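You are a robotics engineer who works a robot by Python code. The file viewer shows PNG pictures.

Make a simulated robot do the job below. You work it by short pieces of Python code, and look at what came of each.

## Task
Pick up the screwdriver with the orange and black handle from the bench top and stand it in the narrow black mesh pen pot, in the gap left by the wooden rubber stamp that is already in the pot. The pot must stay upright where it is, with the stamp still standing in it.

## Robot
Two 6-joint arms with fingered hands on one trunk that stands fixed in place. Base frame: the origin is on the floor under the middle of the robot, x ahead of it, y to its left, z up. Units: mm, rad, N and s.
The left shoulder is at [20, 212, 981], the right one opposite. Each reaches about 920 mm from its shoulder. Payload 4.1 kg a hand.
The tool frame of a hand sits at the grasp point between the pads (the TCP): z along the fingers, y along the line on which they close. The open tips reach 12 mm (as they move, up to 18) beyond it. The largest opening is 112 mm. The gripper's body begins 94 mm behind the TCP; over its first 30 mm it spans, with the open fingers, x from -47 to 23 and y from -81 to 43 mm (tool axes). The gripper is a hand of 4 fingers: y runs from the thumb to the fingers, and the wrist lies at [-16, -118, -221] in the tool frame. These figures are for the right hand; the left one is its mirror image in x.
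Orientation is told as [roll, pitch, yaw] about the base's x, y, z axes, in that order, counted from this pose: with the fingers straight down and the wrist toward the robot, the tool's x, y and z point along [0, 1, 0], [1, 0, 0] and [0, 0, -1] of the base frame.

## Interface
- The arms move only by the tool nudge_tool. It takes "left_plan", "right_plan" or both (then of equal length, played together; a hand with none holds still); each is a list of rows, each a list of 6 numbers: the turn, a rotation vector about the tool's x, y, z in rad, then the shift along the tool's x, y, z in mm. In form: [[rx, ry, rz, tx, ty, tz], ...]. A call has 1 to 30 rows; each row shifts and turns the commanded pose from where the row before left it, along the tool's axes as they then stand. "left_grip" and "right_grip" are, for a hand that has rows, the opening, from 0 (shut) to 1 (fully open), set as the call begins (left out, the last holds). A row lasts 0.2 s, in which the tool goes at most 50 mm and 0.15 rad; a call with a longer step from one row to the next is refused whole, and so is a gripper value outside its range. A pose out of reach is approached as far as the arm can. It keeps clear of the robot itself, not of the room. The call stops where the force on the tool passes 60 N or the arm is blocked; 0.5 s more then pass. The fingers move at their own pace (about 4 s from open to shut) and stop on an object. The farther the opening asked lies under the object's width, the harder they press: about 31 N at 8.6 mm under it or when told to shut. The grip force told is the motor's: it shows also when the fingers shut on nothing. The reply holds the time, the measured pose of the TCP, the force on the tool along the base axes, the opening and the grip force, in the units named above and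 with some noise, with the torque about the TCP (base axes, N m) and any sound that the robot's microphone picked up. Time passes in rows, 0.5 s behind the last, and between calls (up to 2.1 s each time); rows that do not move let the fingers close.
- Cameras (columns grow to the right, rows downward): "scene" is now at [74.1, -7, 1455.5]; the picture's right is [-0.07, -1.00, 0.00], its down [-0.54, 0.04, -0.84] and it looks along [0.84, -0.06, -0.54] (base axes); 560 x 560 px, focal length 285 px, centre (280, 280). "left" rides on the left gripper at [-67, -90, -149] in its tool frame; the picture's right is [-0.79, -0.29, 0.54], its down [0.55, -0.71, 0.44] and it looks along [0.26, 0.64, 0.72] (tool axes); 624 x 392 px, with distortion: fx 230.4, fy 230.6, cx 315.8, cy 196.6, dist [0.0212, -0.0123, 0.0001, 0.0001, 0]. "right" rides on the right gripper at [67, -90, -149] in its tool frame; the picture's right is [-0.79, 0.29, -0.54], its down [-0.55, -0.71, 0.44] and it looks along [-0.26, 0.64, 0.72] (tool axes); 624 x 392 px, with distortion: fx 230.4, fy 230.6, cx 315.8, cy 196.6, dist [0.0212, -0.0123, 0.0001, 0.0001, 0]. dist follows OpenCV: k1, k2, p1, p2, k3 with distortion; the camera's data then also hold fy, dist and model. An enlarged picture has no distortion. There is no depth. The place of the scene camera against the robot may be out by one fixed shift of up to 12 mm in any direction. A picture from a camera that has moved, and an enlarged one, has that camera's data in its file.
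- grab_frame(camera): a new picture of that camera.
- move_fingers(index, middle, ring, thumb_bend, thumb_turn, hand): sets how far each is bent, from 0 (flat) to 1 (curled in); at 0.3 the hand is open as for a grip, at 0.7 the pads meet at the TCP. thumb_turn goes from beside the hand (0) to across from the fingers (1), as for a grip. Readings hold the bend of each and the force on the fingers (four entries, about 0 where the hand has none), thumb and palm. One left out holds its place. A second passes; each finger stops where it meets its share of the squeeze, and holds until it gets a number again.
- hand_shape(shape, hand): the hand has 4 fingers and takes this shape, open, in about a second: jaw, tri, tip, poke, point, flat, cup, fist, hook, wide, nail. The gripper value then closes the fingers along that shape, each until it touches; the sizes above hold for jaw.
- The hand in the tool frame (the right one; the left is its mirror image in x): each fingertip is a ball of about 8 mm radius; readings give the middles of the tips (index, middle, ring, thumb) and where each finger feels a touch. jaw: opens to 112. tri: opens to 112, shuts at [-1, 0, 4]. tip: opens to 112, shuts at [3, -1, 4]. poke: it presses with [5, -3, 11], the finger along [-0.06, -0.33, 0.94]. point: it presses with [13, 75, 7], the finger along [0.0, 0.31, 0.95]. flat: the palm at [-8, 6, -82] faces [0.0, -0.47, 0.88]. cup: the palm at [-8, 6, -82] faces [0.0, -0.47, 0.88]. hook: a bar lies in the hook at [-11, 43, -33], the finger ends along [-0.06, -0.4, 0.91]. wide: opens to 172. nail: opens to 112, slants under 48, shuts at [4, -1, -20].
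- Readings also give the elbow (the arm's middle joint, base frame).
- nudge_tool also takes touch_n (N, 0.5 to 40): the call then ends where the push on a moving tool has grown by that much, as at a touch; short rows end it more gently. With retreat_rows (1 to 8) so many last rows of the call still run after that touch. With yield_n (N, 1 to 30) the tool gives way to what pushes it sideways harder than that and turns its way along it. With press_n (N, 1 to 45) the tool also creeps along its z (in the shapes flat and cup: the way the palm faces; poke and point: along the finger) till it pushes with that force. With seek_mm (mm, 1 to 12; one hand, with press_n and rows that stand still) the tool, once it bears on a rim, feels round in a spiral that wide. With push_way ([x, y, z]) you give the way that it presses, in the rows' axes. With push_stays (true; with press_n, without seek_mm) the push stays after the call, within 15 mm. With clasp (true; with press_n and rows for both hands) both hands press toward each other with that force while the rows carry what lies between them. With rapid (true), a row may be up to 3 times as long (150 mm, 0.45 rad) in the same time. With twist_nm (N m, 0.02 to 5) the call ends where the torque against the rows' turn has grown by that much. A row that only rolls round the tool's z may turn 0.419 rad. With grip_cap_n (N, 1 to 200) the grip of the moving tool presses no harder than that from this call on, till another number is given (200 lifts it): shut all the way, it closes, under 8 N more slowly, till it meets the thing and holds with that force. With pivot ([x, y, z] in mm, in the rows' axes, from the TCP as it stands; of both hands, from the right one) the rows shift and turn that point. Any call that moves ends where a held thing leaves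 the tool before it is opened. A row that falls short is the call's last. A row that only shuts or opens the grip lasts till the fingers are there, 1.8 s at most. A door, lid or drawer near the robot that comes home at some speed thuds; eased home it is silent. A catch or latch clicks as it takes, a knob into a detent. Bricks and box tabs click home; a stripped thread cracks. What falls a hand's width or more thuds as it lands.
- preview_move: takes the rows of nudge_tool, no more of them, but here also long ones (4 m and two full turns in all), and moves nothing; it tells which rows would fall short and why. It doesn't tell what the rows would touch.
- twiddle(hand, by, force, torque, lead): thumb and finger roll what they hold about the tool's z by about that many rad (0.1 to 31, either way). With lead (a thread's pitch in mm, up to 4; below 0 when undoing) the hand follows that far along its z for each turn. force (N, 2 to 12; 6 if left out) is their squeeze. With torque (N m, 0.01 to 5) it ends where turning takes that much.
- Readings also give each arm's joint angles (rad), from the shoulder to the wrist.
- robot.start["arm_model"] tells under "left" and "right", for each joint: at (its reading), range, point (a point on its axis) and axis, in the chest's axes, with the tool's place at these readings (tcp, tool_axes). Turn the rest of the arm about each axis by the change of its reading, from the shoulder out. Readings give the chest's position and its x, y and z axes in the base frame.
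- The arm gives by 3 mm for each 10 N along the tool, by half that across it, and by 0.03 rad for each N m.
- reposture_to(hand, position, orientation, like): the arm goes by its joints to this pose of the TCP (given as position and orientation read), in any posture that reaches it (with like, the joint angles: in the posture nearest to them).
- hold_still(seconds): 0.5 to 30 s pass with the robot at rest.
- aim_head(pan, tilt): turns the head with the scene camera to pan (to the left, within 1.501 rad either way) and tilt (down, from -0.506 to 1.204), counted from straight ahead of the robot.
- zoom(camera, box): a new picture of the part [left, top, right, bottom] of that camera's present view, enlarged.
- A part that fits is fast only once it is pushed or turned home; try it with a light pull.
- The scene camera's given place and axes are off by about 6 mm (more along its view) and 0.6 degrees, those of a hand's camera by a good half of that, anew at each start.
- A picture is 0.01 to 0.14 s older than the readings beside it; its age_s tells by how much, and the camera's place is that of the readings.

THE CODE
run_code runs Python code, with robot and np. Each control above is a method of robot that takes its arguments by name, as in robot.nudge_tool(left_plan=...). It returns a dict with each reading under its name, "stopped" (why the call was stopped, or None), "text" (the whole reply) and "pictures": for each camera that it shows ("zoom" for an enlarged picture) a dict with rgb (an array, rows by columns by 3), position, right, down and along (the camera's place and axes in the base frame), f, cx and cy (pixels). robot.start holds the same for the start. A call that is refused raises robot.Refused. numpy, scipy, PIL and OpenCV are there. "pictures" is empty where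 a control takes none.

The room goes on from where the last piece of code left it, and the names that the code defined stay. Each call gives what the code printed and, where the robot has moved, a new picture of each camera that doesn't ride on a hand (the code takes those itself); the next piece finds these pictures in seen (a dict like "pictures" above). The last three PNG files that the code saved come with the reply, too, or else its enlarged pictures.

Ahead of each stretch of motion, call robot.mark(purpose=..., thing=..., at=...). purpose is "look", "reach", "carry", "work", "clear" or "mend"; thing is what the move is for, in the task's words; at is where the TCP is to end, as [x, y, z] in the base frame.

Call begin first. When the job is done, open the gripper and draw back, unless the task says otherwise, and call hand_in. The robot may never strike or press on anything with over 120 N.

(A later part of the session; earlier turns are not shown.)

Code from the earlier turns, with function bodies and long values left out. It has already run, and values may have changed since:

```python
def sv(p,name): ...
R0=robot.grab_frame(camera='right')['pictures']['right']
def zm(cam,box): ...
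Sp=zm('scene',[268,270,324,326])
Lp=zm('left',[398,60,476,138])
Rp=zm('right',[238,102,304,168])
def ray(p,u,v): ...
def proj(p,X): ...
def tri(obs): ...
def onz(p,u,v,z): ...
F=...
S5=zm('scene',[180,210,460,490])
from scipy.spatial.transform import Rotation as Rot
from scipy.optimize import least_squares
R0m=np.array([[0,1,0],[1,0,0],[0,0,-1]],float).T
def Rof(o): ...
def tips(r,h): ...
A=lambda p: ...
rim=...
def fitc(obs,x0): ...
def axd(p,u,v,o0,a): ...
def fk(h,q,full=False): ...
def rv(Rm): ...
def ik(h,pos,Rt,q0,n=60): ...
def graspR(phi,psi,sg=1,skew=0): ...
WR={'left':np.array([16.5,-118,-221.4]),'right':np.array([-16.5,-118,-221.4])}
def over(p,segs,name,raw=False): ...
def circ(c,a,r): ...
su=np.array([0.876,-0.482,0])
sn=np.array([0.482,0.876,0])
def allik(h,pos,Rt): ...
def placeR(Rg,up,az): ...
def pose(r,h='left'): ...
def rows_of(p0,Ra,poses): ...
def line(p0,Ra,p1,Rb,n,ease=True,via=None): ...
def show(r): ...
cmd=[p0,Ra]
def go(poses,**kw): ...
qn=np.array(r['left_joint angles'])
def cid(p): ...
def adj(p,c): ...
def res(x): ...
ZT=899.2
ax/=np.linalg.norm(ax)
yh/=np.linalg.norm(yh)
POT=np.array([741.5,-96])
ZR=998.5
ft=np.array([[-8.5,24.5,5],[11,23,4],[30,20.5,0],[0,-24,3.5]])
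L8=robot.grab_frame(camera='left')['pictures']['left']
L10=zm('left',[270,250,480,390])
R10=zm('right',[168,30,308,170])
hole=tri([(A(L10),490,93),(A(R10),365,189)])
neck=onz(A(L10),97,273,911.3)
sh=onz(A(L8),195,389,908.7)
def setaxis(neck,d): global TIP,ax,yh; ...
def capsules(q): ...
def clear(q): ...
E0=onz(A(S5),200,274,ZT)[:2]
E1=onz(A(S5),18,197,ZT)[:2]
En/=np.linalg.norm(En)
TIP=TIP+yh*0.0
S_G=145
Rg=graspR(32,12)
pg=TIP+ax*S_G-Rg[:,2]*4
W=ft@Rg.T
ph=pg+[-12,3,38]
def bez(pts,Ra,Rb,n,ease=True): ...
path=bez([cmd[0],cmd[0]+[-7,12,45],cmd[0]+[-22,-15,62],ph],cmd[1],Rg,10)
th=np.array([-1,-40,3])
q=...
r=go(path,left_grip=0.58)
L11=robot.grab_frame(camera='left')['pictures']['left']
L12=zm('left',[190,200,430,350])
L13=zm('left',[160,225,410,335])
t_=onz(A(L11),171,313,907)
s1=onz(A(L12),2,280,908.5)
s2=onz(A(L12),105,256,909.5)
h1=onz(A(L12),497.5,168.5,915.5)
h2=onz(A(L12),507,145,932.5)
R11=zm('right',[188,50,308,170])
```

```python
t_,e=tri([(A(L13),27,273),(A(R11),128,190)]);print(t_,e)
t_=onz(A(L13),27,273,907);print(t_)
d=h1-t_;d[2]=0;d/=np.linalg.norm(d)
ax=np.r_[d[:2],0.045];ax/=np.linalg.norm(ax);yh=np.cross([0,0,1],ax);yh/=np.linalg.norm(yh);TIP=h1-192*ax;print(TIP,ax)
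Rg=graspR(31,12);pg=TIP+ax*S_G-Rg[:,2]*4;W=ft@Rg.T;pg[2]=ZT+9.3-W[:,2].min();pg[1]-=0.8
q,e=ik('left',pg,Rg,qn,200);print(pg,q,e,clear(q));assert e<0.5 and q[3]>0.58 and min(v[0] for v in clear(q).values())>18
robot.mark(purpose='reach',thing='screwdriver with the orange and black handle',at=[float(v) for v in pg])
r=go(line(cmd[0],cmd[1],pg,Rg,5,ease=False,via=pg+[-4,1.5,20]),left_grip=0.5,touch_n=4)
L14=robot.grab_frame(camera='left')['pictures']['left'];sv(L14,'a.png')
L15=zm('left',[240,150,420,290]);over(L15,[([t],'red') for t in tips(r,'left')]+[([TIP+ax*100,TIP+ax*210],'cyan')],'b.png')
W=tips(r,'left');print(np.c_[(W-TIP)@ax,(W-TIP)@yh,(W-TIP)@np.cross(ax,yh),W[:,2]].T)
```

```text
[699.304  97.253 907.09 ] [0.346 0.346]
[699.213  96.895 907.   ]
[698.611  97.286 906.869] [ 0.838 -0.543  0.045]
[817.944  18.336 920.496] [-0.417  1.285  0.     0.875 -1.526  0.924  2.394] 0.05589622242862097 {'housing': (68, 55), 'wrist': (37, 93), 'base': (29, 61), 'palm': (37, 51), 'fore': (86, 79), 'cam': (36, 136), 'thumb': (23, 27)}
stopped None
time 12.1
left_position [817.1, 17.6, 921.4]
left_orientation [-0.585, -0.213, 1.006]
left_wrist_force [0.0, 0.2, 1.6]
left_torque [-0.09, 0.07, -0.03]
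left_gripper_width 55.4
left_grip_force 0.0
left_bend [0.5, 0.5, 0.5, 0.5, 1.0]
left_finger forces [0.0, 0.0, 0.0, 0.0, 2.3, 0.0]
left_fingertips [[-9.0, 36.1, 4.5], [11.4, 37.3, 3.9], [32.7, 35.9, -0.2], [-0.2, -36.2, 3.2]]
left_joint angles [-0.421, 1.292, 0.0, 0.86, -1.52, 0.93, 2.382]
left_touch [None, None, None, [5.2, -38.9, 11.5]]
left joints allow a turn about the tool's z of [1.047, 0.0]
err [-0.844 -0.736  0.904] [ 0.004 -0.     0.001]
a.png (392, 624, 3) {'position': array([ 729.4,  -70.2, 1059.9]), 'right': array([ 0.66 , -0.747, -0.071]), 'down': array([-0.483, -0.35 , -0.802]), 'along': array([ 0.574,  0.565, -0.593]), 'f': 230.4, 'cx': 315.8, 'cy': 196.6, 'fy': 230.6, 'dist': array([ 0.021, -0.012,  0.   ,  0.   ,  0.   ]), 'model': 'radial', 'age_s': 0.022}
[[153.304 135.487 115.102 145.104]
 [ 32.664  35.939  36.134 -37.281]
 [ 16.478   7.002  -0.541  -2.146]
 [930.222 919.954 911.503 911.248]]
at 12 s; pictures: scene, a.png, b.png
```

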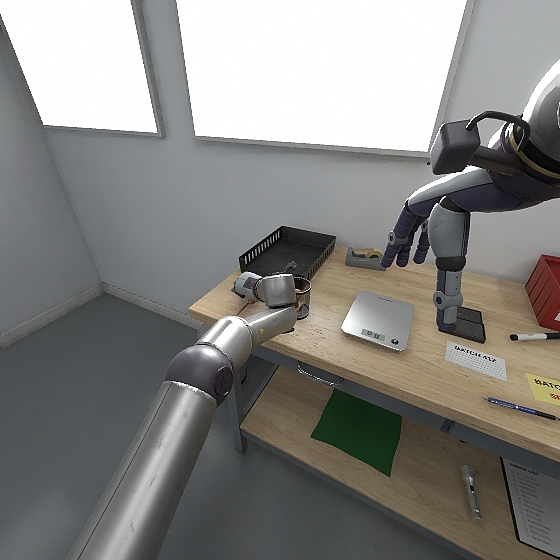

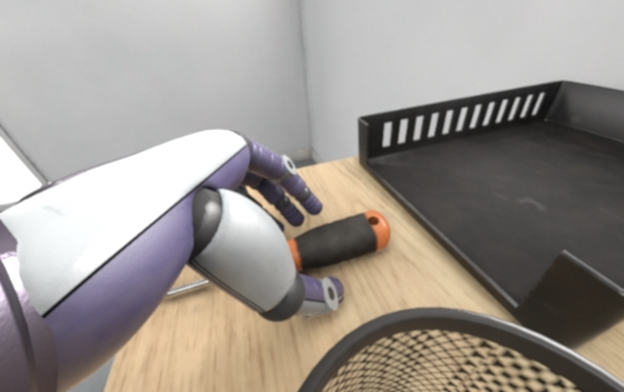

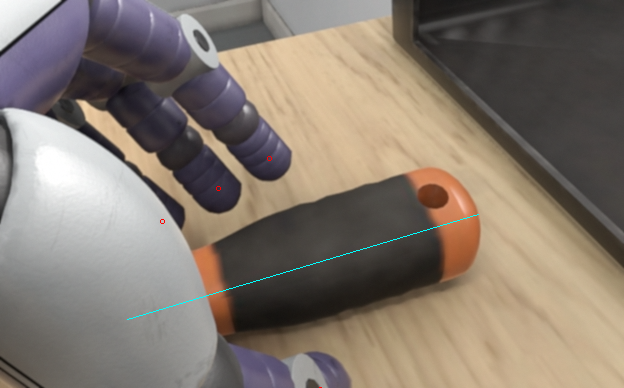

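```python
r=go([(cmd[0]+[0,0,0.6],cmd[1])]*8,left_grip=0.0,grip_cap_n=22)
L16=robot.grab_frame(camera='left')['pictures']['left'];sv(L16,'a.png')
L17=zm('left',[240,150,420,290]);over(L17,[([t],'red') for t in tips(r,'left')]+[([TIP+ax*100,TIP+ax*210],'cyan')],'b.png')
W=tips(r,'left');print(np.c_[(W-TIP)@ax,(W-TIP)@yh,(W-TIP)@np.cross(ax,yh),W[:,2]].T)
```

```text
stopped None
time 15.3
left_position [818.6, 18.9, 922.6]
left_orientation [-0.585, -0.213, 1.008]
left_wrist_force [0.1, 0.9, 1.8]
left_torque [0.01, -0.03, 0.01]
left_gripper_width 22.2
left_grip_force 22.3
left_bend [0.62, 0.63, 0.64, 0.6, 1.0]
left_finger forces [11.2, 5.7, 3.0, 0.1, 19.7, 0.0]
left_fingertips [[-7.9, 17.9, 5.1], [10.5, 18.3, 4.0], [29.5, 15.9, 1.1], [-0.9, -22.7, 2.9]]
left_joint angles [-0.421, 1.293, 0.0, 0.852, -1.517, 0.93, 2.375]
left_mean force [-0.38, 0.7, 0.95]
left_touch [[-7.2, 14.3, 6.8], [10.1, 11.9, 4.0], [30.4, 11.6, 1.1], [-1.5, -15.5, 3.5]]
right_mean force [0.18, -0.27, 0.17]
left joints allow a turn about the tool's z of [1.047, 0.0]
err [0.656 0.564 1.504] [ 0.004 -0.     0.003]
a.png (392, 624, 3) {'position': array([ 730.8,  -70.9, 1061.8]), 'right': array([ 0.661, -0.747, -0.073]), 'down': array([-0.482, -0.348, -0.804]), 'along': array([ 0.575,  0.566, -0.591]), 'f': 230.4, 'cx': 315.8, 'cy': 196.6, 'fy': 230.6, 'dist': array([ 0.021, -0.012,  0.   ,  0.   ,  0.   ]), 'model': 'radial', 'age_s': 0.035}
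[[153.243 136.882 119.089 146.196]
 [ 17.03   19.183  18.335 -22.305]
 [ 12.747   4.524  -3.082   2.486]
 [926.492 917.542 909.143 915.924]]
at 15 s; pictures: scene, a.png, b.png
```

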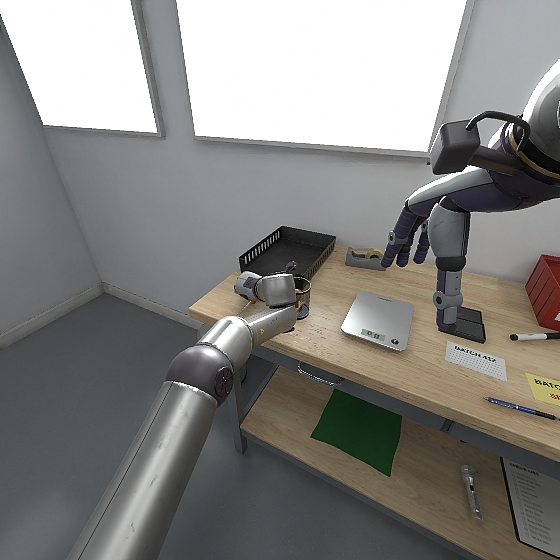

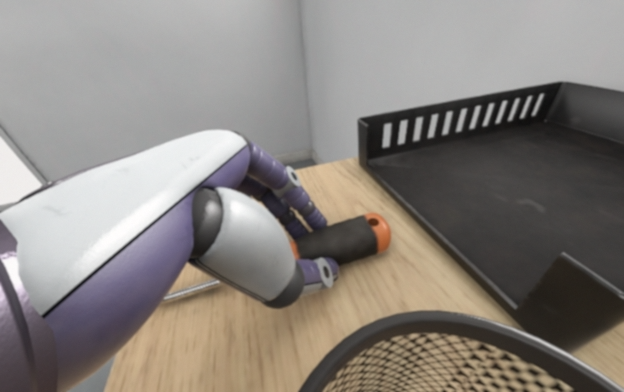

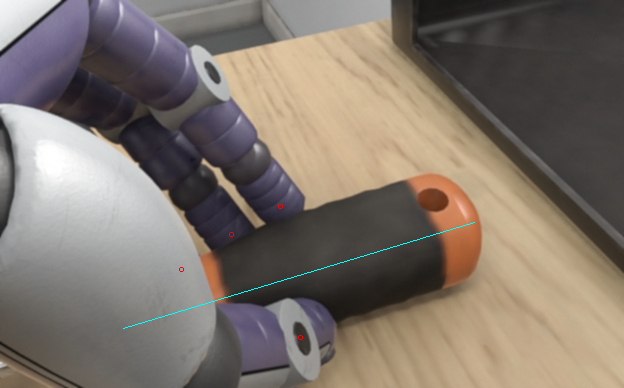

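```python
r_gr=r;pm,Rm=pose(r);tip_t=Rm.T@(TIP-pm);ax_t=Rm.T@ax;print(tip_t,ax_t)
ZT=900
for n,o in {'fl':[(Sp,192,411),(Lp,293,297),(Rp,209,234)],'fr':[(Sp,289,436),(Lp,366,281),(Rp,232,272)],'br':[(Sp,361,327),(Rp,341,245)]}.items():
    print(n,tri([(A(p),u,v) for p,u,v in o]),[onz(A(p),u,v,924)[:2] for p,u,v in o])
rim[3]=(L16,[(310,387),(340,355),(380,327),(420,316),(470,320),(520,336),(570,360),(610,386)])
print('rim',fitc(rim,[741,-96,999,38]))
def placeR(up,az):
    at=ax_t; w=-WR['left'];w=w-at*(w@at);w/=np.linalg.norm(w)
    up=np.array(up,float)/np.linalg.norm(up);f=np.array([np.cos(np.radians(az)),np.sin(np.radians(az)),0]);f=f-up*(f@up);f/=np.linalg.norm(f)
    return np.c_[up,f,np.cross(up,f)]@np.c_[at,w,np.cross(at,w)].T
qp0=np.array([-0.36,1.2,0,1.36,-0.17,-1.28,1.7])
for az in(-45,-33,-20):
  for lu,ln in((0,0),(0.05,0.12),(0.09,0.11)):
    Rp_=placeR([0,0,1]+lu*su+ln*sn,az);pp=np.r_[POT,903]+21*sn+8*su-Rp_@tip_t
    q,e=ik('left',pp,Rp_,qp0,200);print(az,lu,ln,pp,q,round(e,2),clear(q))
```

```text
[128.232  -1.102 -65.914] [-0.858 -0.002  0.513]
fl (array([721.361, -68.764, 922.501]), array([1.437, 4.521, 3.098])) [array([717.309, -68.047]), array([725.751, -70.676]), array([715.833, -68.218])]
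fr (array([698.496, -90.23 , 931.938]), array([4.229, 3.37 , 3.519])) [array([704.262, -94.745]), array([709.353, -94.551]), array([704.703, -86.325])]
br (array([ 758.668, -120.9  ,  923.539]), array([3.098, 3.098])) [array([ 754.071, -122.304]), array([ 761.723, -118.992])]
rim (array([742.973, -96.43 , 996.71 ,  39.694]), np.float64(2.2552651239677672))
-45 0 0 [ 758.124  -72.185 1046.885] [-0.265  1.261  0.     1.219 -0.495 -1.177  1.936] 0.0 {'housing': (129, 20), 'wrist': (85, 6), 'base': (31, 8), 'palm': (19, 37), 'fore': (139, 34), 'cam': (133, 107), 'thumb': (15, 80)}
-45 0.05 0.12 [ 772.6    -60.652 1044.99 ] [-0.266  1.262  0.     1.197 -0.446 -1.122  2.039] 0.0 {'housing': (125, 21), 'wrist': (85, 6), 'base': (35, 7), 'palm': (28, 34), 'fore': (136, 32), 'cam': (135, 105), 'thumb': (18, 79)}
-45 0.09 0.11 [ 776.914  -64.647 1045.029] [-0.269  1.25   0.     1.194 -0.454 -1.067  2.044] 0.01 {'housing': (124, 23), 'wrist': (84, 12), 'base': (33, 14), 'palm': (26, 38), 'fore': (135, 34), 'cam': (132, 112), 'thumb': (17, 83)}
-33 0 0 [ 756.207  -72.493 1046.885] [-0.347  1.241  0.     1.282 -0.201 -1.219  1.71 ] 0.01 {'housing': (129, 26), 'wrist': (80, 8), 'base': (27, 8), 'palm': (16, 37), 'fore': (140, 37), 'cam': (128, 109), 'thumb': (12, 80)}
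-33 0.05 0.12 [ 770.708  -60.946 1045.206] [-0.348  1.23   0.     1.261 -0.144 -1.138  1.8  ] 0.02 {'housing': (126, 28), 'wrist': (80, 12), 'base': (29, 12), 'palm': (23, 37), 'fore': (136, 39), 'cam': (128, 112), 'thumb': (14, 81)}
-33 0.09 0.11 [ 775.023  -64.938 1045.294] [-0.352  1.217  0.     1.256 -0.141 -1.081  1.788] 0.03 {'housing': (124, 31), 'wrist': (78, 18), 'base': (26, 18), 'palm': (21, 41), 'fore': (135, 43), 'cam': (125, 118), 'thumb': (14, 85)}
-20 0 0 [ 754.252  -73.268 1046.885] [-0.434  1.259  0.     1.255  0.095 -1.271  1.497] 0.19 {'housing': (127, 21), 'wrist': (75, 7), 'base': (22, 8), 'palm': (12, 37), 'fore': (141, 32), 'cam': (124, 109), 'thumb': (9, 80)}
-20 0.05 0.12 [ 768.774  -61.7   1045.464] [-0.435  1.236  0.     1.234  0.168 -1.166  1.559] 0.0 {'housing': (124, 26), 'wrist': (73, 16), 'base': (22, 16), 'palm': (17, 40), 'fore': (135, 42), 'cam': (121, 117), 'thumb': (11, 84)}
-20 0.09 0.11 [ 773.086  -65.695 1045.59 ] [-0.439  1.223  0.     1.227  0.18  -1.111  1.53 ] 0.0 {'housing': (123, 29), 'wrist': (71, 22), 'base': (19, 22), 'palm': (14, 44), 'fore': (134, 48), 'cam': (118, 123), 'thumb': (10, 88)}
at 15 s; pictures: none, as the robot has not moved
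```

```python
POT=np.array([742.5,-96.0]);ZR=998.0;ZF=903
def potpt(u,v,z): return np.r_[POT,z]+u*su+v*sn
AZ=-28
Rh=placeR([0,0,1]+0.06*su+0.04*sn,AZ);phov=potpt(10,22,1030)-Rh@tip_t
qh,e=ik('left',phov,Rh,qp0,200);print(phov,qh,e)
qg=np.array(r['left_joint angles'])
for off in([-35,25,110],[-45,30,150]):
    pl=cmd[0]+off;ql,e=ik('left',pl,cmd[1],qg,200);print('lift',pl,ql,e)
    for t in np.linspace(0,1,11):
        q=ql+(qh-ql)*t;p,Rm=fk('left',q);tp=p+Rm@tip_t;cl=clear(q)
        print(round(t,1),p,'tip',tp,'dpot',round(np.linalg.norm(tp[:2]-POT)),min(v[0] for v in cl.values()),min(v[1] for v in cl.values()))
```

```text
[ 768.995  -71.943 1173.688] [-0.455  1.033  0.     1.209  0.029 -0.895  1.588] 0.008854136848618946
lift [ 782.944   43.336 1031.096] [-0.468  1.026  0.     1.061 -1.45   0.973  2.31 ] 0.10754156259817821
0.0 [ 782.865   43.342 1031.054] tip [ 663.113  122.024 1014.997] dpot 232 68 137
0.1 [ 779.715   -1.896 1004.407] tip [671.426  90.896 983.137] dpot 200 32 118
0.2 [773.414 -47.118 991.822] tip [677.428  55.078 958.176] dpot 164 12 107
0.3 [766.437 -88.552 993.181] tip [682.456  16.827 941.882] dpot 128 13 96
0.4 [ 760.803 -122.654 1006.998] tip [687.938 -21.051 935.187] dpot 93 3 96
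0.5 [ 757.814 -146.432 1030.659] tip [695.142 -55.428 938.032] dpot 62 6 104
0.6 [ 757.91  -157.724 1060.773] tip [704.92  -83.145 949.331] dpot 40 21 119
0.7 [ 760.634 -155.389 1093.578] tip [ 717.48  -101.345  967.063] dpot 26 39 137
0.8 [ 764.714 -139.409 1125.371] tip [ 732.237 -107.807  988.492] dpot 16 57 145
0.9 [ 768.251 -110.885 1152.898] tip [ 747.759 -101.25  1010.502] dpot 7 72 134
1.0 [ 768.988  -71.94  1173.686] tip [ 761.857  -81.545 1029.999] dpot 24 85 124
lift [ 772.944   48.336 1071.096] [-0.494  0.98   0.     1.026 -1.387  1.009  2.217] 0.010596100448711437
0.0 [ 772.939   48.337 1071.093] tip [ 653.172  127.003 1055.065] dpot 240 102 177
0.1 [ 773.511    0.938 1042.667] tip [ 666.324   94.738 1020.267] dpot 205 66 155
0.2 [ 769.837  -45.594 1027.467] tip [675.923  57.889 991.958] dpot 168 47 143
0.3 [ 764.514  -87.667 1025.48 ] tip [683.339  18.838 972.034] dpot 129 44 129
0.4 [ 759.769 -121.954 1035.346] tip [690.134 -19.555 961.49 ] dpot 93 29 124
0.5 [ 757.15  -145.684 1054.588] tip [697.783 -54.189 960.283] dpot 61 30 128
0.6 [ 757.343 -156.878 1079.956] tip [707.377 -81.997 967.326] dpot 38 40 138
0.7 [ 760.088 -154.527 1107.837] tip [ 719.373 -100.253  980.614] dpot 24 53 151
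0.8 [ 764.246 -138.681 1134.681] tip [ 733.41  -106.871  997.471] dpot 14 67 152
0.9 [ 767.972 -110.456 1157.398] tip [ 748.252 -100.667 1014.904] dpot 7 76 137
1.0 [ 768.988  -71.94  1173.686] tip [ 761.857  -81.545 1029.999] dpot 24 85 124
at 15 s; pictures: none, as the robot has not moved
```

```python
from scipy.optimize import minimize
phov=potpt(10,22,1032)-Rh@tip_t;qh,e=ik('left',phov,Rh,qp0,200)
def dpot(X): return np.hypot(max(np.linalg.norm(X[:2]-POT)-40,0),max(X[2]-ZR,0))
def liftpath(ql,n=10):
    pl,Rl=fk('left',ql);out=[];w=rv(cmd[1].T@Rl)
    for i in range(1,n+1):
        t=i/n;t=t*t*(3-2*t);via=cmd[0]+[-10,15,0.55*(pl[2]-cmd[0][2])]
        out.append(((1-t)**2*cmd[0]+2*t*(1-t)*via+t*t*pl,cmd[1]@Rot.from_rotvec(w*t**1.7).as_matrix()))
    return out
def cost(x,pr=False):
    ql=np.r_[x[:2],0,x[2:]];ps=[(cmd[0],cmd[1])]+liftpath(ql,6)+[fk('left',ql+(qh-ql)*t) for t in np.linspace(0,1,11)[1:]]
    c=0
    for (a,Ra),(b,Rb) in zip(ps,ps[1:]): c+=np.linalg.norm(b-a)+100*np.linalg.norm(rv(Ra.T@Rb))
    for i,(p,Rm) in enumerate(ps[6:]):
        tp=p+Rm@tip_t;need=34+(10-i)*9;c+=5*max(0,min(need,80)-dpot(tp))
        if pr: print(p,tp,round(dpot(tp)))
    return c
x0=np.array([-0.42,0.85,1.1,-1.1,0.6,2.1])
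s=minimize(cost,x0,method='Powell',bounds=[(-.7,-.1),(.6,1.2),(.9,1.5),(-1.7,-.4),(.55,1.2),(1.4,2.5)],options=dict(maxfev=2500,xtol=1e-2,ftol=1e-3))
s=minimize(cost,s.x,method='Nelder-Mead',bounds=[(-.7,-.1),(.6,1.2),(.9,1.5),(-1.7,-.4),(.55,1.2),(1.4,2.5)],options=dict(maxfev=1200))
print(s.x,cost(s.x,True));ql=np.r_[s.x[:2],0,s.x[2:]]
q=qg
for p,Rm in liftpath(ql,12):
    q,e=ik('left',p,Rm,q,200);cl=clear(q);print(p,p+Rm@tip_t,q,round(e,2),min(v[0] for v in cl.values()),min(v[1] for v in cl.values()))
print([min(v[0] for v in clear(ql+(qh-ql)*t).values()) for t in np.linspace(0,1,11)])
print(robot.preview_move(left_plan=rows_of(cmd[0],cmd[1],liftpath(ql,12)))['text'])
```

```text
[ 742.57    -3.901 1224.744] [ 667.366   81.975 1136.658] 207
[ 752.175  -28.266 1221.151] [ 684.933   52.636 1122.546] 173
[ 759.841  -49.006 1217.971] [ 700.118   25.104 1109.665] 142
[ 765.857  -65.823 1214.954] [ 713.204   -0.069 1097.936] 117
[ 770.444  -78.532 1211.815] [ 724.461  -22.409 1087.215] 96
[ 773.734  -87.063 1208.257] [ 734.121  -41.525 1077.312] 81
[ 775.764  -91.456 1203.993] [ 742.356  -57.118 1068.   ] 70
[ 776.48   -91.855 1198.77 ] [ 749.266  -68.981 1059.036] 61
[ 775.739  -88.503 1192.385] [ 754.873  -77.002 1050.182] 52
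[ 773.329  -81.728 1184.707] [ 759.115  -81.164 1041.226] 43
[ 768.987  -71.94  1175.686] [ 761.856  -81.545 1031.999] 34
[-0.464  0.74   0.9   -0.401  0.55   1.589] 631.238464453928
[817.529  18.906 927.657] [697.806  97.622 911.548] [-0.421  1.277  0.     0.869 -1.513  0.927  2.377] 0.04 23 33
[816.159  20.271 945.671] [696.83   99.432 928.836] [-0.429  1.248  0.     0.87  -1.487  0.928  2.346] 0.02 25 52
[813.467  21.748 972.544] [695.279 102.138 953.616] [-0.438  1.2    0.     0.882 -1.449  0.917  2.308] 0.04 27 79
[ 809.037   22.602 1005.651] [693.078 105.159 982.689] [-0.448  1.133  0.     0.907 -1.399  0.888  2.268] 0.07 40 113
[ 802.586   22.229 1042.441] [ 690.185  107.664 1013.18 ] [-0.456  1.056  0.     0.937 -1.33   0.84   2.222] 0.1 70 151
[ 794.101   20.277 1080.511] [ 686.669  108.695 1042.696] [-0.462  0.975  0.     0.965 -1.238  0.776  2.165] 0.14 105 190
[ 783.917   16.722 1117.65 ] [ 682.709  107.414 1069.471] [-0.466  0.9    0.     0.983 -1.115  0.703  2.088] 0.19 142 228
[ 772.746   11.896 1151.852] [ 678.549  103.448 1092.401] [-0.468  0.838  0.     0.981 -0.955  0.637  1.981] 0.02 176 255
[ 761.647    6.46  1181.302] [ 674.487   97.234 1110.929] [-0.469  0.792  0.     0.964 -0.77   0.587  1.853] 0.02 205 276
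[ 751.951    1.329 1204.334] [ 670.912   90.154 1124.76 ] [-0.468  0.761  0.     0.939 -0.59   0.558  1.726] 0.19 227 291
[ 745.121   -2.456 1219.355] [ 668.342   84.322 1133.542] [-0.465  0.745  0.     0.912 -0.453  0.551  1.627] 0.08 240 301
[ 742.57    -3.901 1224.744] [ 667.366   81.975 1136.658] [-0.464  0.74   0.     0.9   -0.401  0.55   1.589] 0.02 243 304
[243, 222, 204, 187, 173, 159, 146, 132, 116, 101, 87]
every row is in reach
left fingertips at the last pose, as now bent (base frame): [[762.0, -1.0, 1227.0], [755.0, 5.0, 1211.0], [745.0, 11.0, 1196.0], [725.0, -17.0, 1230.0]]
at 15 s; pictures: scene
```

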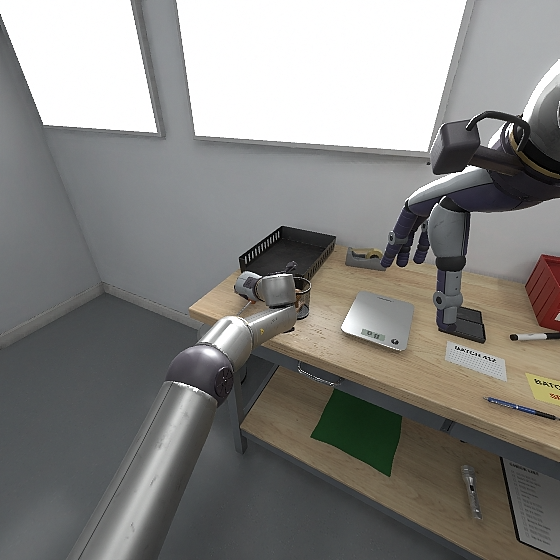

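```python
Rf=placeR([0,0,1]+0.07*su+0.10*sn,AZ);pf=potpt(10,20.5,ZF)-Rf@tip_t
robot.mark(purpose='carry',thing='screwdriver with the orange and black handle',at=[float(v) for v in pf])
r=go(liftpath(ql,14))
L18=robot.grab_frame(camera='left')['pictures']['left'];pm,Rm=pose(r)
over(L18,[([pm+Rm@(tip_t+ax_t*s_) for s_ in range(0,211,10)],'cyan')],'a.png')
R18=zm('right',[238,102,304,168]);over(R18,[(circ(np.r_[POT,ZR],[0,0,1],39.5),'lime')],'b.png')
qn=np.array(r['left_joint angles'])
print([round(dpot(fk('left',qn+(qh-qn)*t)[0]+fk('left',qn+(qh-qn)*t)[1]@tip_t)) for t in np.linspace(0,1,11)])
```

```text
stopped None
time 18.5
left_position [742.3, -1.6, 1226.3]
left_orientation [-1.151, 0.214, 0.544]
left_wrist_force [-0.2, -0.3, -0.6]
left_torque [-0.07, 0.0, 0.03]
left_gripper_width 22.6
left_grip_force 21.9
left_bend [0.62, 0.63, 0.65, 0.6, 1.0]
left_finger forces [9.9, 6.0, 3.8, 0.1, 21.0, 0.0]
left_fingertips [[-8.4, 18.0, 3.5], [10.5, 18.3, 4.0], [30.2, 15.2, 0.0], [-0.9, -22.7, 2.9]]
left_joint angles [-0.466, 0.74, 0.0, 0.894, -0.403, 0.56, 1.592]
left_touch [[-6.6, 13.9, 7.3], [9.7, 11.8, 4.3], [30.0, 11.8, -1.4], [-0.5, -16.3, 2.4]]
left joints allow a turn about the tool's z of [0.349, -0.175]
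err [-0.27   2.301  1.556] [-0.     0.002  0.002]
[208, 174, 144, 118, 97, 82, 71, 62, 53, 43, 34]
at 19 s; pictures: scene, a.png, b.png
```

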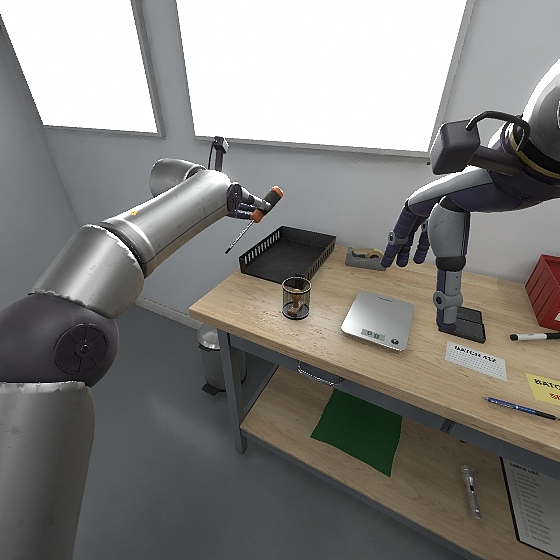

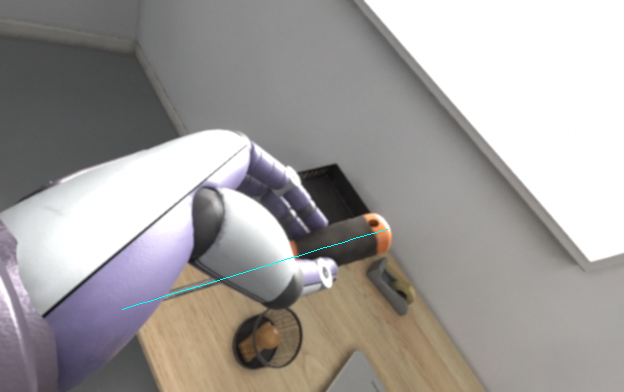

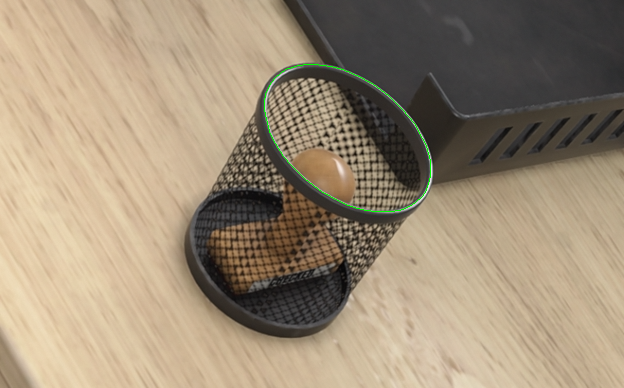

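```python
r_up=r
L19=zm('left',[228,300,308,376]);sv(L19,'a.png')
S19=zm('scene',[212,178,296,262]);sv(S19,'b.png')
c=proj(R0,pm+Rm@(tip_t+ax_t*105))[0];print(c,proj(R0,pm+Rm@tip_t))
R19=robot.grab_frame(camera='right')['pictures']['right'];sv(R19,'c.png')
print(proj(A(S19),[pm+Rm@(tip_t+ax_t*s_) for s_ in (0,103.5,211)]))
```

```text
a.png (388, 624, 3) {'position': array([ 632.3,   57.9, 1365. ]), 'right': array([ 0.271, -0.788,  0.553]), 'down': array([-0.628, -0.58 , -0.518]), 'along': array([ 0.729, -0.206, -0.652]), 'f': 1192.4, 'cx': 558.0, 'cy': -531.7, 'age_s': 0.014}
b.png (560, 560, 3) {'position': array([  74.1,   -7. , 1455.5]), 'right': array([-0.068, -0.998,  0.   ]), 'down': array([-0.538,  0.036, -0.842]), 'along': array([ 0.84 , -0.057, -0.539]), 'f': 1900.2, 'cx': 453.3, 'cy': 680.0, 'age_s': 0.045}
[269.262  19.433] [[210.48   30.965]]
c.png (392, 624, 3) {'position': array([ 253.7, -118.4, 1405. ]), 'right': array([ 0.289, -0.793,  0.536]), 'down': array([-0.71 , -0.554, -0.435]), 'along': array([ 0.642, -0.255, -0.723]), 'f': 230.4, 'cx': 315.8, 'cy': 196.6, 'fy': 230.6, 'dist': array([ 0.021, -0.012,  0.   ,  0.   ,  0.   ]), 'model': 'radial', 'age_s': 0.022}
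[[ 85.293 511.555]
 [270.683 289.717]
 [452.999  71.556]]
at 19 s; pictures: a.png, b.png, c.png
```

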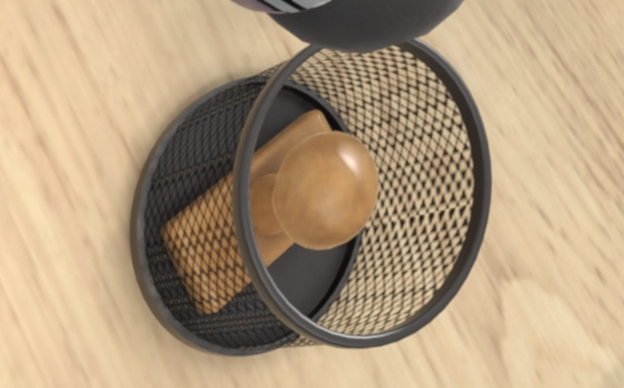

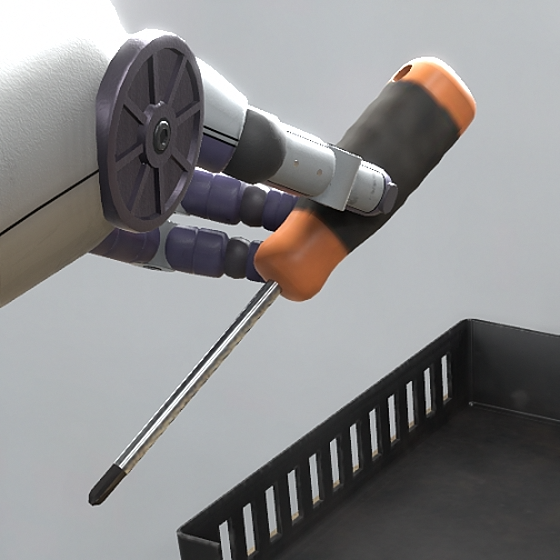

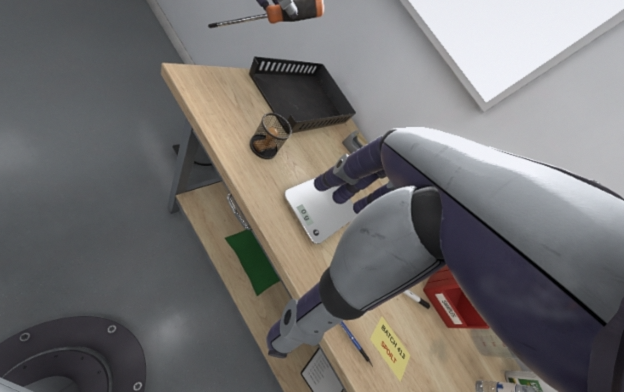

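```python
R20=zm('right',[200,0,330,60]);sv(R20,'a.png')
L20=zm('left',[150,200,400,320]);sv(L20,'b.png')
def fit2(p,l,z):
    X=np.array([onz(A(p),u,v,z)[:2] for u,v in l]);s=least_squares(lambda x:np.linalg.norm(X-x[:2],axis=1)-x[2],[742,-96,38]);return s.x,np.abs(s.fun).max()
outer=[(233,200),(491,180),(352,348),(270,312),(440,308),(255,102),(460,77),(415,38)]
inner=[(249,195),(352,335),(280,298),(268,106)]
bo=[(130,225),(240,355),(160,317),(170,122),(250,77)]
print('outer',fit2(L19,outer,996),'bottom',fit2(L19,bo,902))
print('stamp',[onz(A(L19),u,v,z) for u,v,z in[(166,229,924),(205,308,924),(319,109,924),(326,189,970)]])
print(tri([(A(p),u,v) for p,u,v in F['knob']+[(L19,326,189)]]))
print(tri([(A(p),u,v) for p,u,v in [(L19,171,225),(Sp,192,411),(Rp,209,234)]]))
print([np.linalg.norm(onz(A(L19),u,v,997)[:2]-fit2(L19,outer,996)[0][:2]) for u,v in inner])
```

```text
a.png (388, 624, 3) {'position': array([ 253.7, -118.4, 1405. ]), 'right': array([ 0.289, -0.793,  0.536]), 'down': array([-0.71 , -0.554, -0.435]), 'along': array([ 0.642, -0.255, -0.723]), 'f': 1114.3, 'cx': 555.5, 'cy': 992.4, 'age_s': 0.022}
b.png (388, 624, 3) {'position': array([ 632.3,   57.9, 1365. ]), 'right': array([ 0.271, -0.788,  0.553]), 'down': array([-0.628, -0.58 , -0.518]), 'along': array([ 0.729, -0.206, -0.652]), 'f': 578.6, 'cx': 413.1, 'cy': 36.0, 'age_s': 0.014}
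outer (array([743.32 , -94.698,  41.631]), np.float64(0.8643910578075662)) bottom (array([744.533, -95.472,  41.222]), np.float64(0.35692144384108104))
stamp [array([723.311, -64.92 , 924.   ]), array([709.73 , -87.285, 924.   ]), array([775.557, -97.458, 924.   ]), array([742.049, -93.472, 970.   ])]
(array([742.47 , -95.883, 967.278]), array([1.973, 1.679, 0.173, 1.363]))
(array([726.059, -68.124, 915.527]), array([0.538, 1.388, 1.782]))
[np.float64(37.37290724277503), np.float64(38.34227692750078), np.float64(38.819710798559285), np.float64(37.65475472970503)]
at 19 s; pictures: a.png, b.png
```

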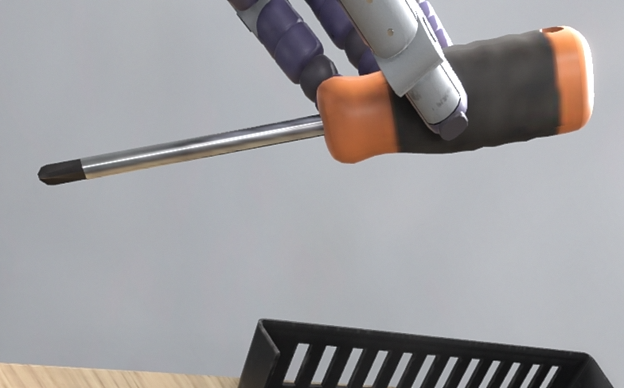

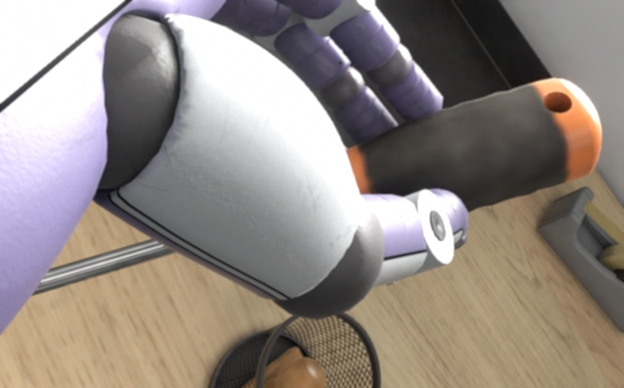

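```python
def fit_sd(pts,lines,x0):
    def r_(x):
        a=x[3:]/np.linalg.norm(x[3:]);out=[np.linalg.norm(x[3:])-1]
        for p,u,v,s_ in pts:
            o,d=ray(A(p),u,v);w=x[:3]+a*s_-o;out+=list(w-d*(w@d))
        for p,u,v in lines:
            o,d=ray(A(p),u,v);n=np.cross(a,d);out.append((x[:3]-o)@n/np.linalg.norm(n))
        return out
    s=least_squares(r_,x0);print('res',np.round(s.fun,1));return s.x[:3],s.x[3:]/np.linalg.norm(s.x[3:])
pm,Rm=pose(r_up)
T_,a_=fit_sd([(S19,92,504,0),(S19,275,286,103.5),(R20,38,175,0),(R20,324,125,103.5),(L20,549,132,192),(R20,549,83,192),(S19,427,106,192)],[(L20,45,281),(L20,155,248)],np.r_[pm+Rm@tip_t,Rm@ax_t])
print(tip_t,ax_t,Rm.T@(T_-pm),Rm.T@a_)
tip_t0,ax_t0=tip_t.copy(),ax_t.copy()
tip_t=Rm.T@(T_-pm);ax_t=Rm.T@a_
POT=np.array([743.8,-95.2]);su=np.array([0.85,-0.527,0]);sn=np.array([0.527,0.85,0])
Rh=placeR([0,0,1]+0.06*su+0.04*sn,AZ);phov=potpt(10,23,1028)-Rh@tip_t;qh,e=ik('left',phov,Rh,qp0,200);print(phov,qh,e)
print([round(dpot(fk('left',qn+(qh-qn)*t)[0]+fk('left',qn+(qh-qn)*t)[1]@tip_t)) for t in np.linspace(0,1,11)])
for u,v in[(166,229),(205,308),(319,109)]:
    X=onz(A(L19),u,v,920)-np.r_[POT,0];print(X@su,X@sn)
```

```text
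res [ 0.  -0.2  1.5  0.1  0.2  0.2  0.5 -0.3 -0.4 -0.8 -0.3  0.1 -0.6  0.5  0.2  0.4  0.4 -1.7  0.5  0.   0.4 -0.  -0.3 -0.2]
[128.232  -1.102 -65.914] [-0.858 -0.002  0.513] [125.559  -1.797 -65.988] [-0.853  0.004  0.522]
[ 771.239  -71.786 1169.396] [-0.449  1.051  0.     1.196  0.016 -0.909  1.597] 0.007339090309078789
[209, 175, 144, 118, 97, 81, 70, 60, 50, 40, 30]
-32.107351348589376 14.434058806968995
-31.862493027084362 -11.969815551747732
30.00601219449161 14.309428437543879
at 19 s; pictures: none, as the robot has not moved
```

```python
def eul(Rm): return [float(v) for v in Rot.from_matrix(Rm@R0m.T).as_euler('xyz')]
r=robot.reposture_to(hand='left',position=[float(v) for v in phov],orientation=eul(Rh),like=[float(v) for v in qh]);show(r)
cmd[0],cmd[1]=phov,Rh;pm,Rm=pose(r);print('err',pm-phov,rv(Rm@Rh.T))
def sdline(r):
    pm,Rm=pose(r);return [pm+Rm@(tip_t+ax_t*s_) for s_ in (0,103.5,192)]
S21=zm('scene',[240,215,350,325]);sv(S21,'a.png');print(proj(A(S21),sdline(r)))
R21=zm('right',[240,70,380,165]);sv(R21,'b.png');print(proj(A(R21),sdline(r)))
L21=robot.grab_frame(camera='left')['pictures']['left'];sv(L21,'c.png')
```

```text
Traceback (most recent call last):
  File "code31", line 2, in <module>
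    r=robot.reposture_to(hand='left',position=[float(v) for v in phov],orientation=eul(Rh),like=[float(v) for v in qh]);show(r)
Refused: it found no way there; nothing moved
at 19 s; pictures: scene
```

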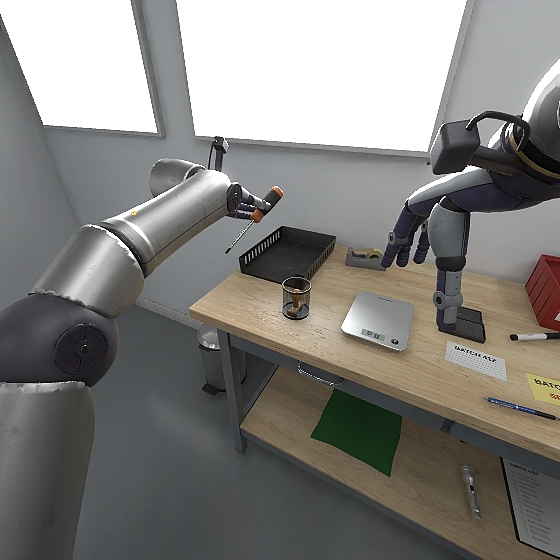

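```python
print(eul(Rh),np.abs(Rof(eul(Rh))-Rh).max())
qc,_=ik('left',cmd[0],cmd[1],qn,200)
def detJ(q):
    p,Rm,pts,axs=fk('left',q,True);J=np.delete(np.r_[np.cross(axs,p-pts).T/200,axs.T],2,1);return np.linalg.det(J),np.linalg.svd(J)[1][-1]
print([np.round(detJ(qc+(qh-qc)*t),2) for t in np.linspace(0,1,11)])
for n in(10,16,30):
    path=[fk('left',qc+(qh-qc)*t) for t in np.linspace(0,1,n+1)[1:]]
    print(n,robot.preview_move(left_plan=rows_of(cmd[0],cmd[1],path))['text'])
print(robot.preview_move(left_plan=rows_of(cmd[0],cmd[1],line(cmd[0],cmd[1],phov,Rh,15,ease=False)))['text'])
```

```text
[-2.0878735567747277, 0.06060779917195558, 0.5038601694793041] 4.440892098500626e-16
[array([-1.99,  0.15]), array([-1.55,  0.13]), array([-1.01,  0.08]), array([-0.37,  0.03]), array([0.36, 0.03]), array([1.14, 0.09]), array([1.95, 0.16]), array([2.78, 0.23]), array([3.58, 0.3 ]), array([4.34, 0.36]), array([5.02, 0.42])]
10 every row is in reach
left fingertips at the last pose, as now bent (base frame): [[787.0, -62.0, 1178.0], [791.0, -70.0, 1162.0], [791.0, -77.0, 1143.0], [753.0, -83.0, 1174.0]]
16 every row is in reach
left fingertips at the last pose, as now bent (base frame): [[787.0, -62.0, 1178.0], [791.0, -70.0, 1162.0], [791.0, -77.0, 1144.0], [753.0, -83.0, 1174.0]]
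30 every row is in reach
left fingertips at the last pose, as now bent (base frame): [[787.0, -62.0, 1178.0], [790.0, -70.0, 1162.0], [790.0, -77.0, 1143.0], [753.0, -84.0, 1174.0]]
left hand would fall short: row 3, 4, 5, 6, 7, 8, 9, 10, 11, 12, 13, 14, 15 (row 3: the arm can't take that pose from this posture; short by 3.0 mm and 0.035 rad; another posture of the arm reaches the last pose)
left fingertips at the last pose, as now bent (base frame): [[787.0, -62.0, 1178.0], [791.0, -70.0, 1162.0], [791.0, -77.0, 1143.0], [753.0, -83.0, 1174.0]]
at 19 s; pictures: scene
```

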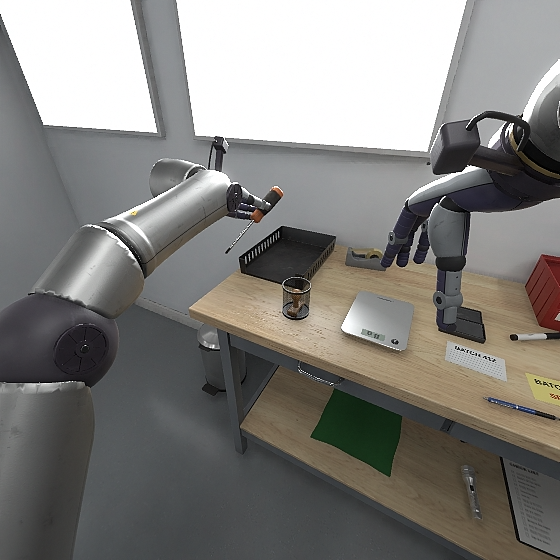

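```python
ts=np.linspace(0,1,14)[1:];ts=0.3*ts+0.7*ts*ts*(3-2*ts)
path=[fk('left',qc+(qh-qc)*t) for t in ts]
path=[(p,Rot.from_matrix(Rm).as_matrix()) for p,Rm in path]
rows=np.array(rows_of(cmd[0],cmd[1],path));print(np.linalg.norm(rows[:,:3],axis=1),np.linalg.norm(rows[:,3:],axis=1))
tx=robot.preview_move(left_plan=rows.tolist())['text'];print(tx);assert tx.startswith('every row')
r=go(path)
def sdline(r):
    pm,Rm=pose(r);return [pm+Rm@(tip_t+ax_t*s_) for s_ in (0,103.5,192)]
S21=zm('scene',[240,215,350,325]);sv(S21,'a.png');print(proj(A(S21),sdline(r)))
R21=zm('right',[240,70,380,165]);sv(R21,'b.png');print(proj(A(R21),sdline(r)))
L21=robot.grab_frame(camera='left')['pictures']['left'];sv(L21,'c.png')
```

```text
[0.035 0.056 0.073 0.086 0.094 0.099 0.1   0.098 0.092 0.083 0.07  0.053 0.033] [ 9.801 14.698 17.274 17.517 15.709 12.443  8.695  6.127  6.392  7.927  8.673  7.89   5.469]
every row is in reach
left fingertips at the last pose, as now bent (base frame): [[787.0, -62.0, 1178.0], [791.0, -71.0, 1162.0], [791.0, -77.0, 1143.0], [753.0, -84.0, 1174.0]]
stopped None
time 21.6
left_position [771.2, -70.5, 1170.1]
left_orientation [-2.086, 0.058, 0.506]
left_wrist_force [-0.7, 0.2, -0.4]
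left_torque [0.0, 0.02, 0.0]
left_gripper_width 22.3
left_grip_force 22.3
left_bend [0.63, 0.63, 0.65, 0.6, 1.0]
left_finger forces [9.2, 6.4, 3.7, 0.0, 20.9, 0.0]
left_fingertips [[-8.4, 18.0, 3.5], [10.5, 18.3, 4.0], [30.2, 15.2, 0.0], [1.0, -22.2, 2.4]]
left_joint angles [-0.447, 1.051, 0.0, 1.197, 0.012, -0.911, 1.595]
left_touch [[-7.3, 14.1, 7.1], [10.0, 11.6, 3.8], [29.1, 10.9, -0.6], [-0.6, -16.0, 4.0]]
left joints allow a turn about the tool's z of [1.047, -0.873]
err [-0.032  1.283  0.705] [ 0.003 -0.001  0.002]
a.png (560, 560, 3) {'position': array([  74.1,   -7. , 1455.5]), 'right': array([-0.068, -0.998,  0.   ]), 'down': array([-0.538,  0.036, -0.842]), 'along': array([ 0.84 , -0.057, -0.539]), 'f': 1451.0, 'cx': 203.6, 'cy': 330.9, 'age_s': 0.04}
[[255.781 287.89 ]
 [258.674 111.234]
 [261.465 -59.164]]
b.png (388, 624, 3) {'position': array([ 253.7, -118.4, 1405.1]), 'right': array([ 0.289, -0.793,  0.537]), 'down': array([-0.71 , -0.554, -0.435]), 'along': array([ 0.642, -0.255, -0.723]), 'f': 948.6, 'cx': 335.8, 'cy': 517.9, 'age_s': 0.018}
[[ 190.988  157.262]
 [ 278.328   16.537]
 [ 374.324 -138.134]]
c.png (392, 624, 3) {'position': array([ 612.9,   28.9, 1158.9]), 'right': array([-0.166, -0.178,  0.97 ]), 'down': array([-0.319, -0.921, -0.224]), 'along': array([ 0.933, -0.347,  0.096]), 'f': 230.4, 'cx': 315.8, 'cy': 196.6, 'fy': 230.6, 'dist': array([ 0.021, -0.012,  0.   ,  0.   ,  0.   ]), 'model': 'radial', 'age_s': 0.043}
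at 22 s; pictures: scene, a.png, b.png, c.png
```

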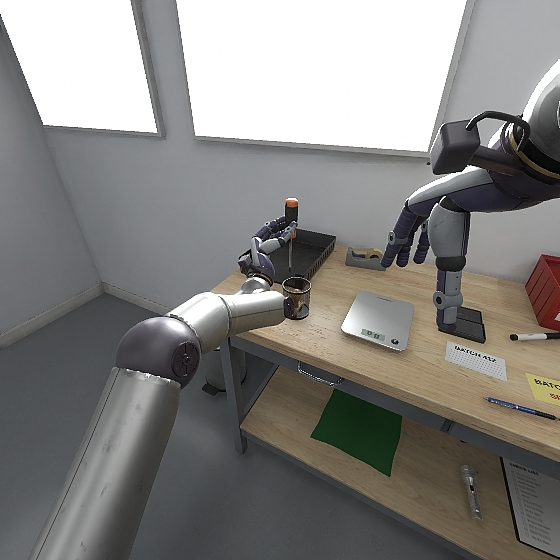

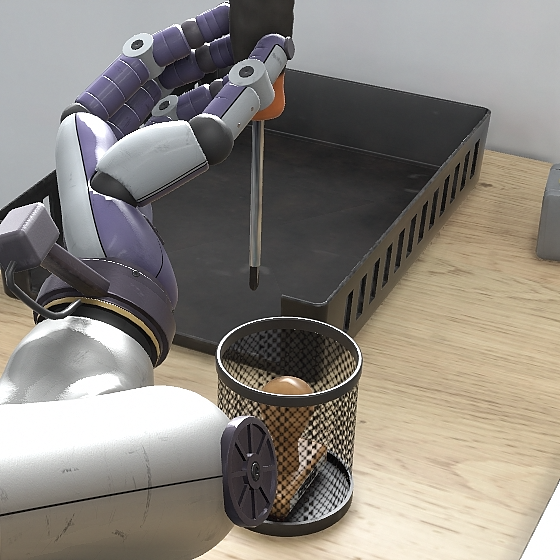

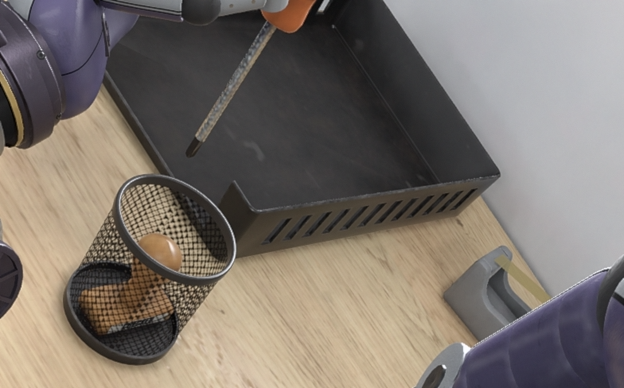

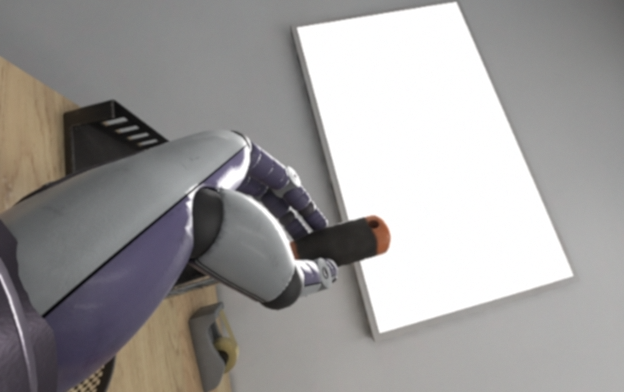

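```python
r_h=r;qn=np.array(r['left_joint angles'])
S22=zm('scene',[266,238,326,298]);R22=zm('right',[255,65,310,145])
segs=[(circ(np.r_[POT,ZR],[0,0,1],39.7),'lime')]
over(S22,segs+[([sdline(r)[0]],'red')],'a.png');over(R22,segs+[([sdline(r)[0]],'red')],'b.png')
print(proj(A(S22),sdline(r)),proj(A(R22),sdline(r)))
R23=zm('right',[110,20,320,190]);cp=capsules(qn);segs=[]
for k in('wrist','base'):
    a,b,rad=cp[k];segs+=[(circ(a+(b-a)*t,b-a,rad),'red') for t in(0.3,0.7)]
over(R23,segs+[([np.r_[E0+t*np.array([En[1],-En[0]]),ZT] for t in(-250,150)],'cyan')],'c.png')
```

```text
[[ 226.366  313.147]
 [ 231.67   -10.726]
 [ 236.786 -323.127]] [[ 302.262  211.41 ]
 [ 406.083   44.13 ]
 [ 520.193 -139.727]]
at 22 s; pictures: a.png, b.png, c.png
```

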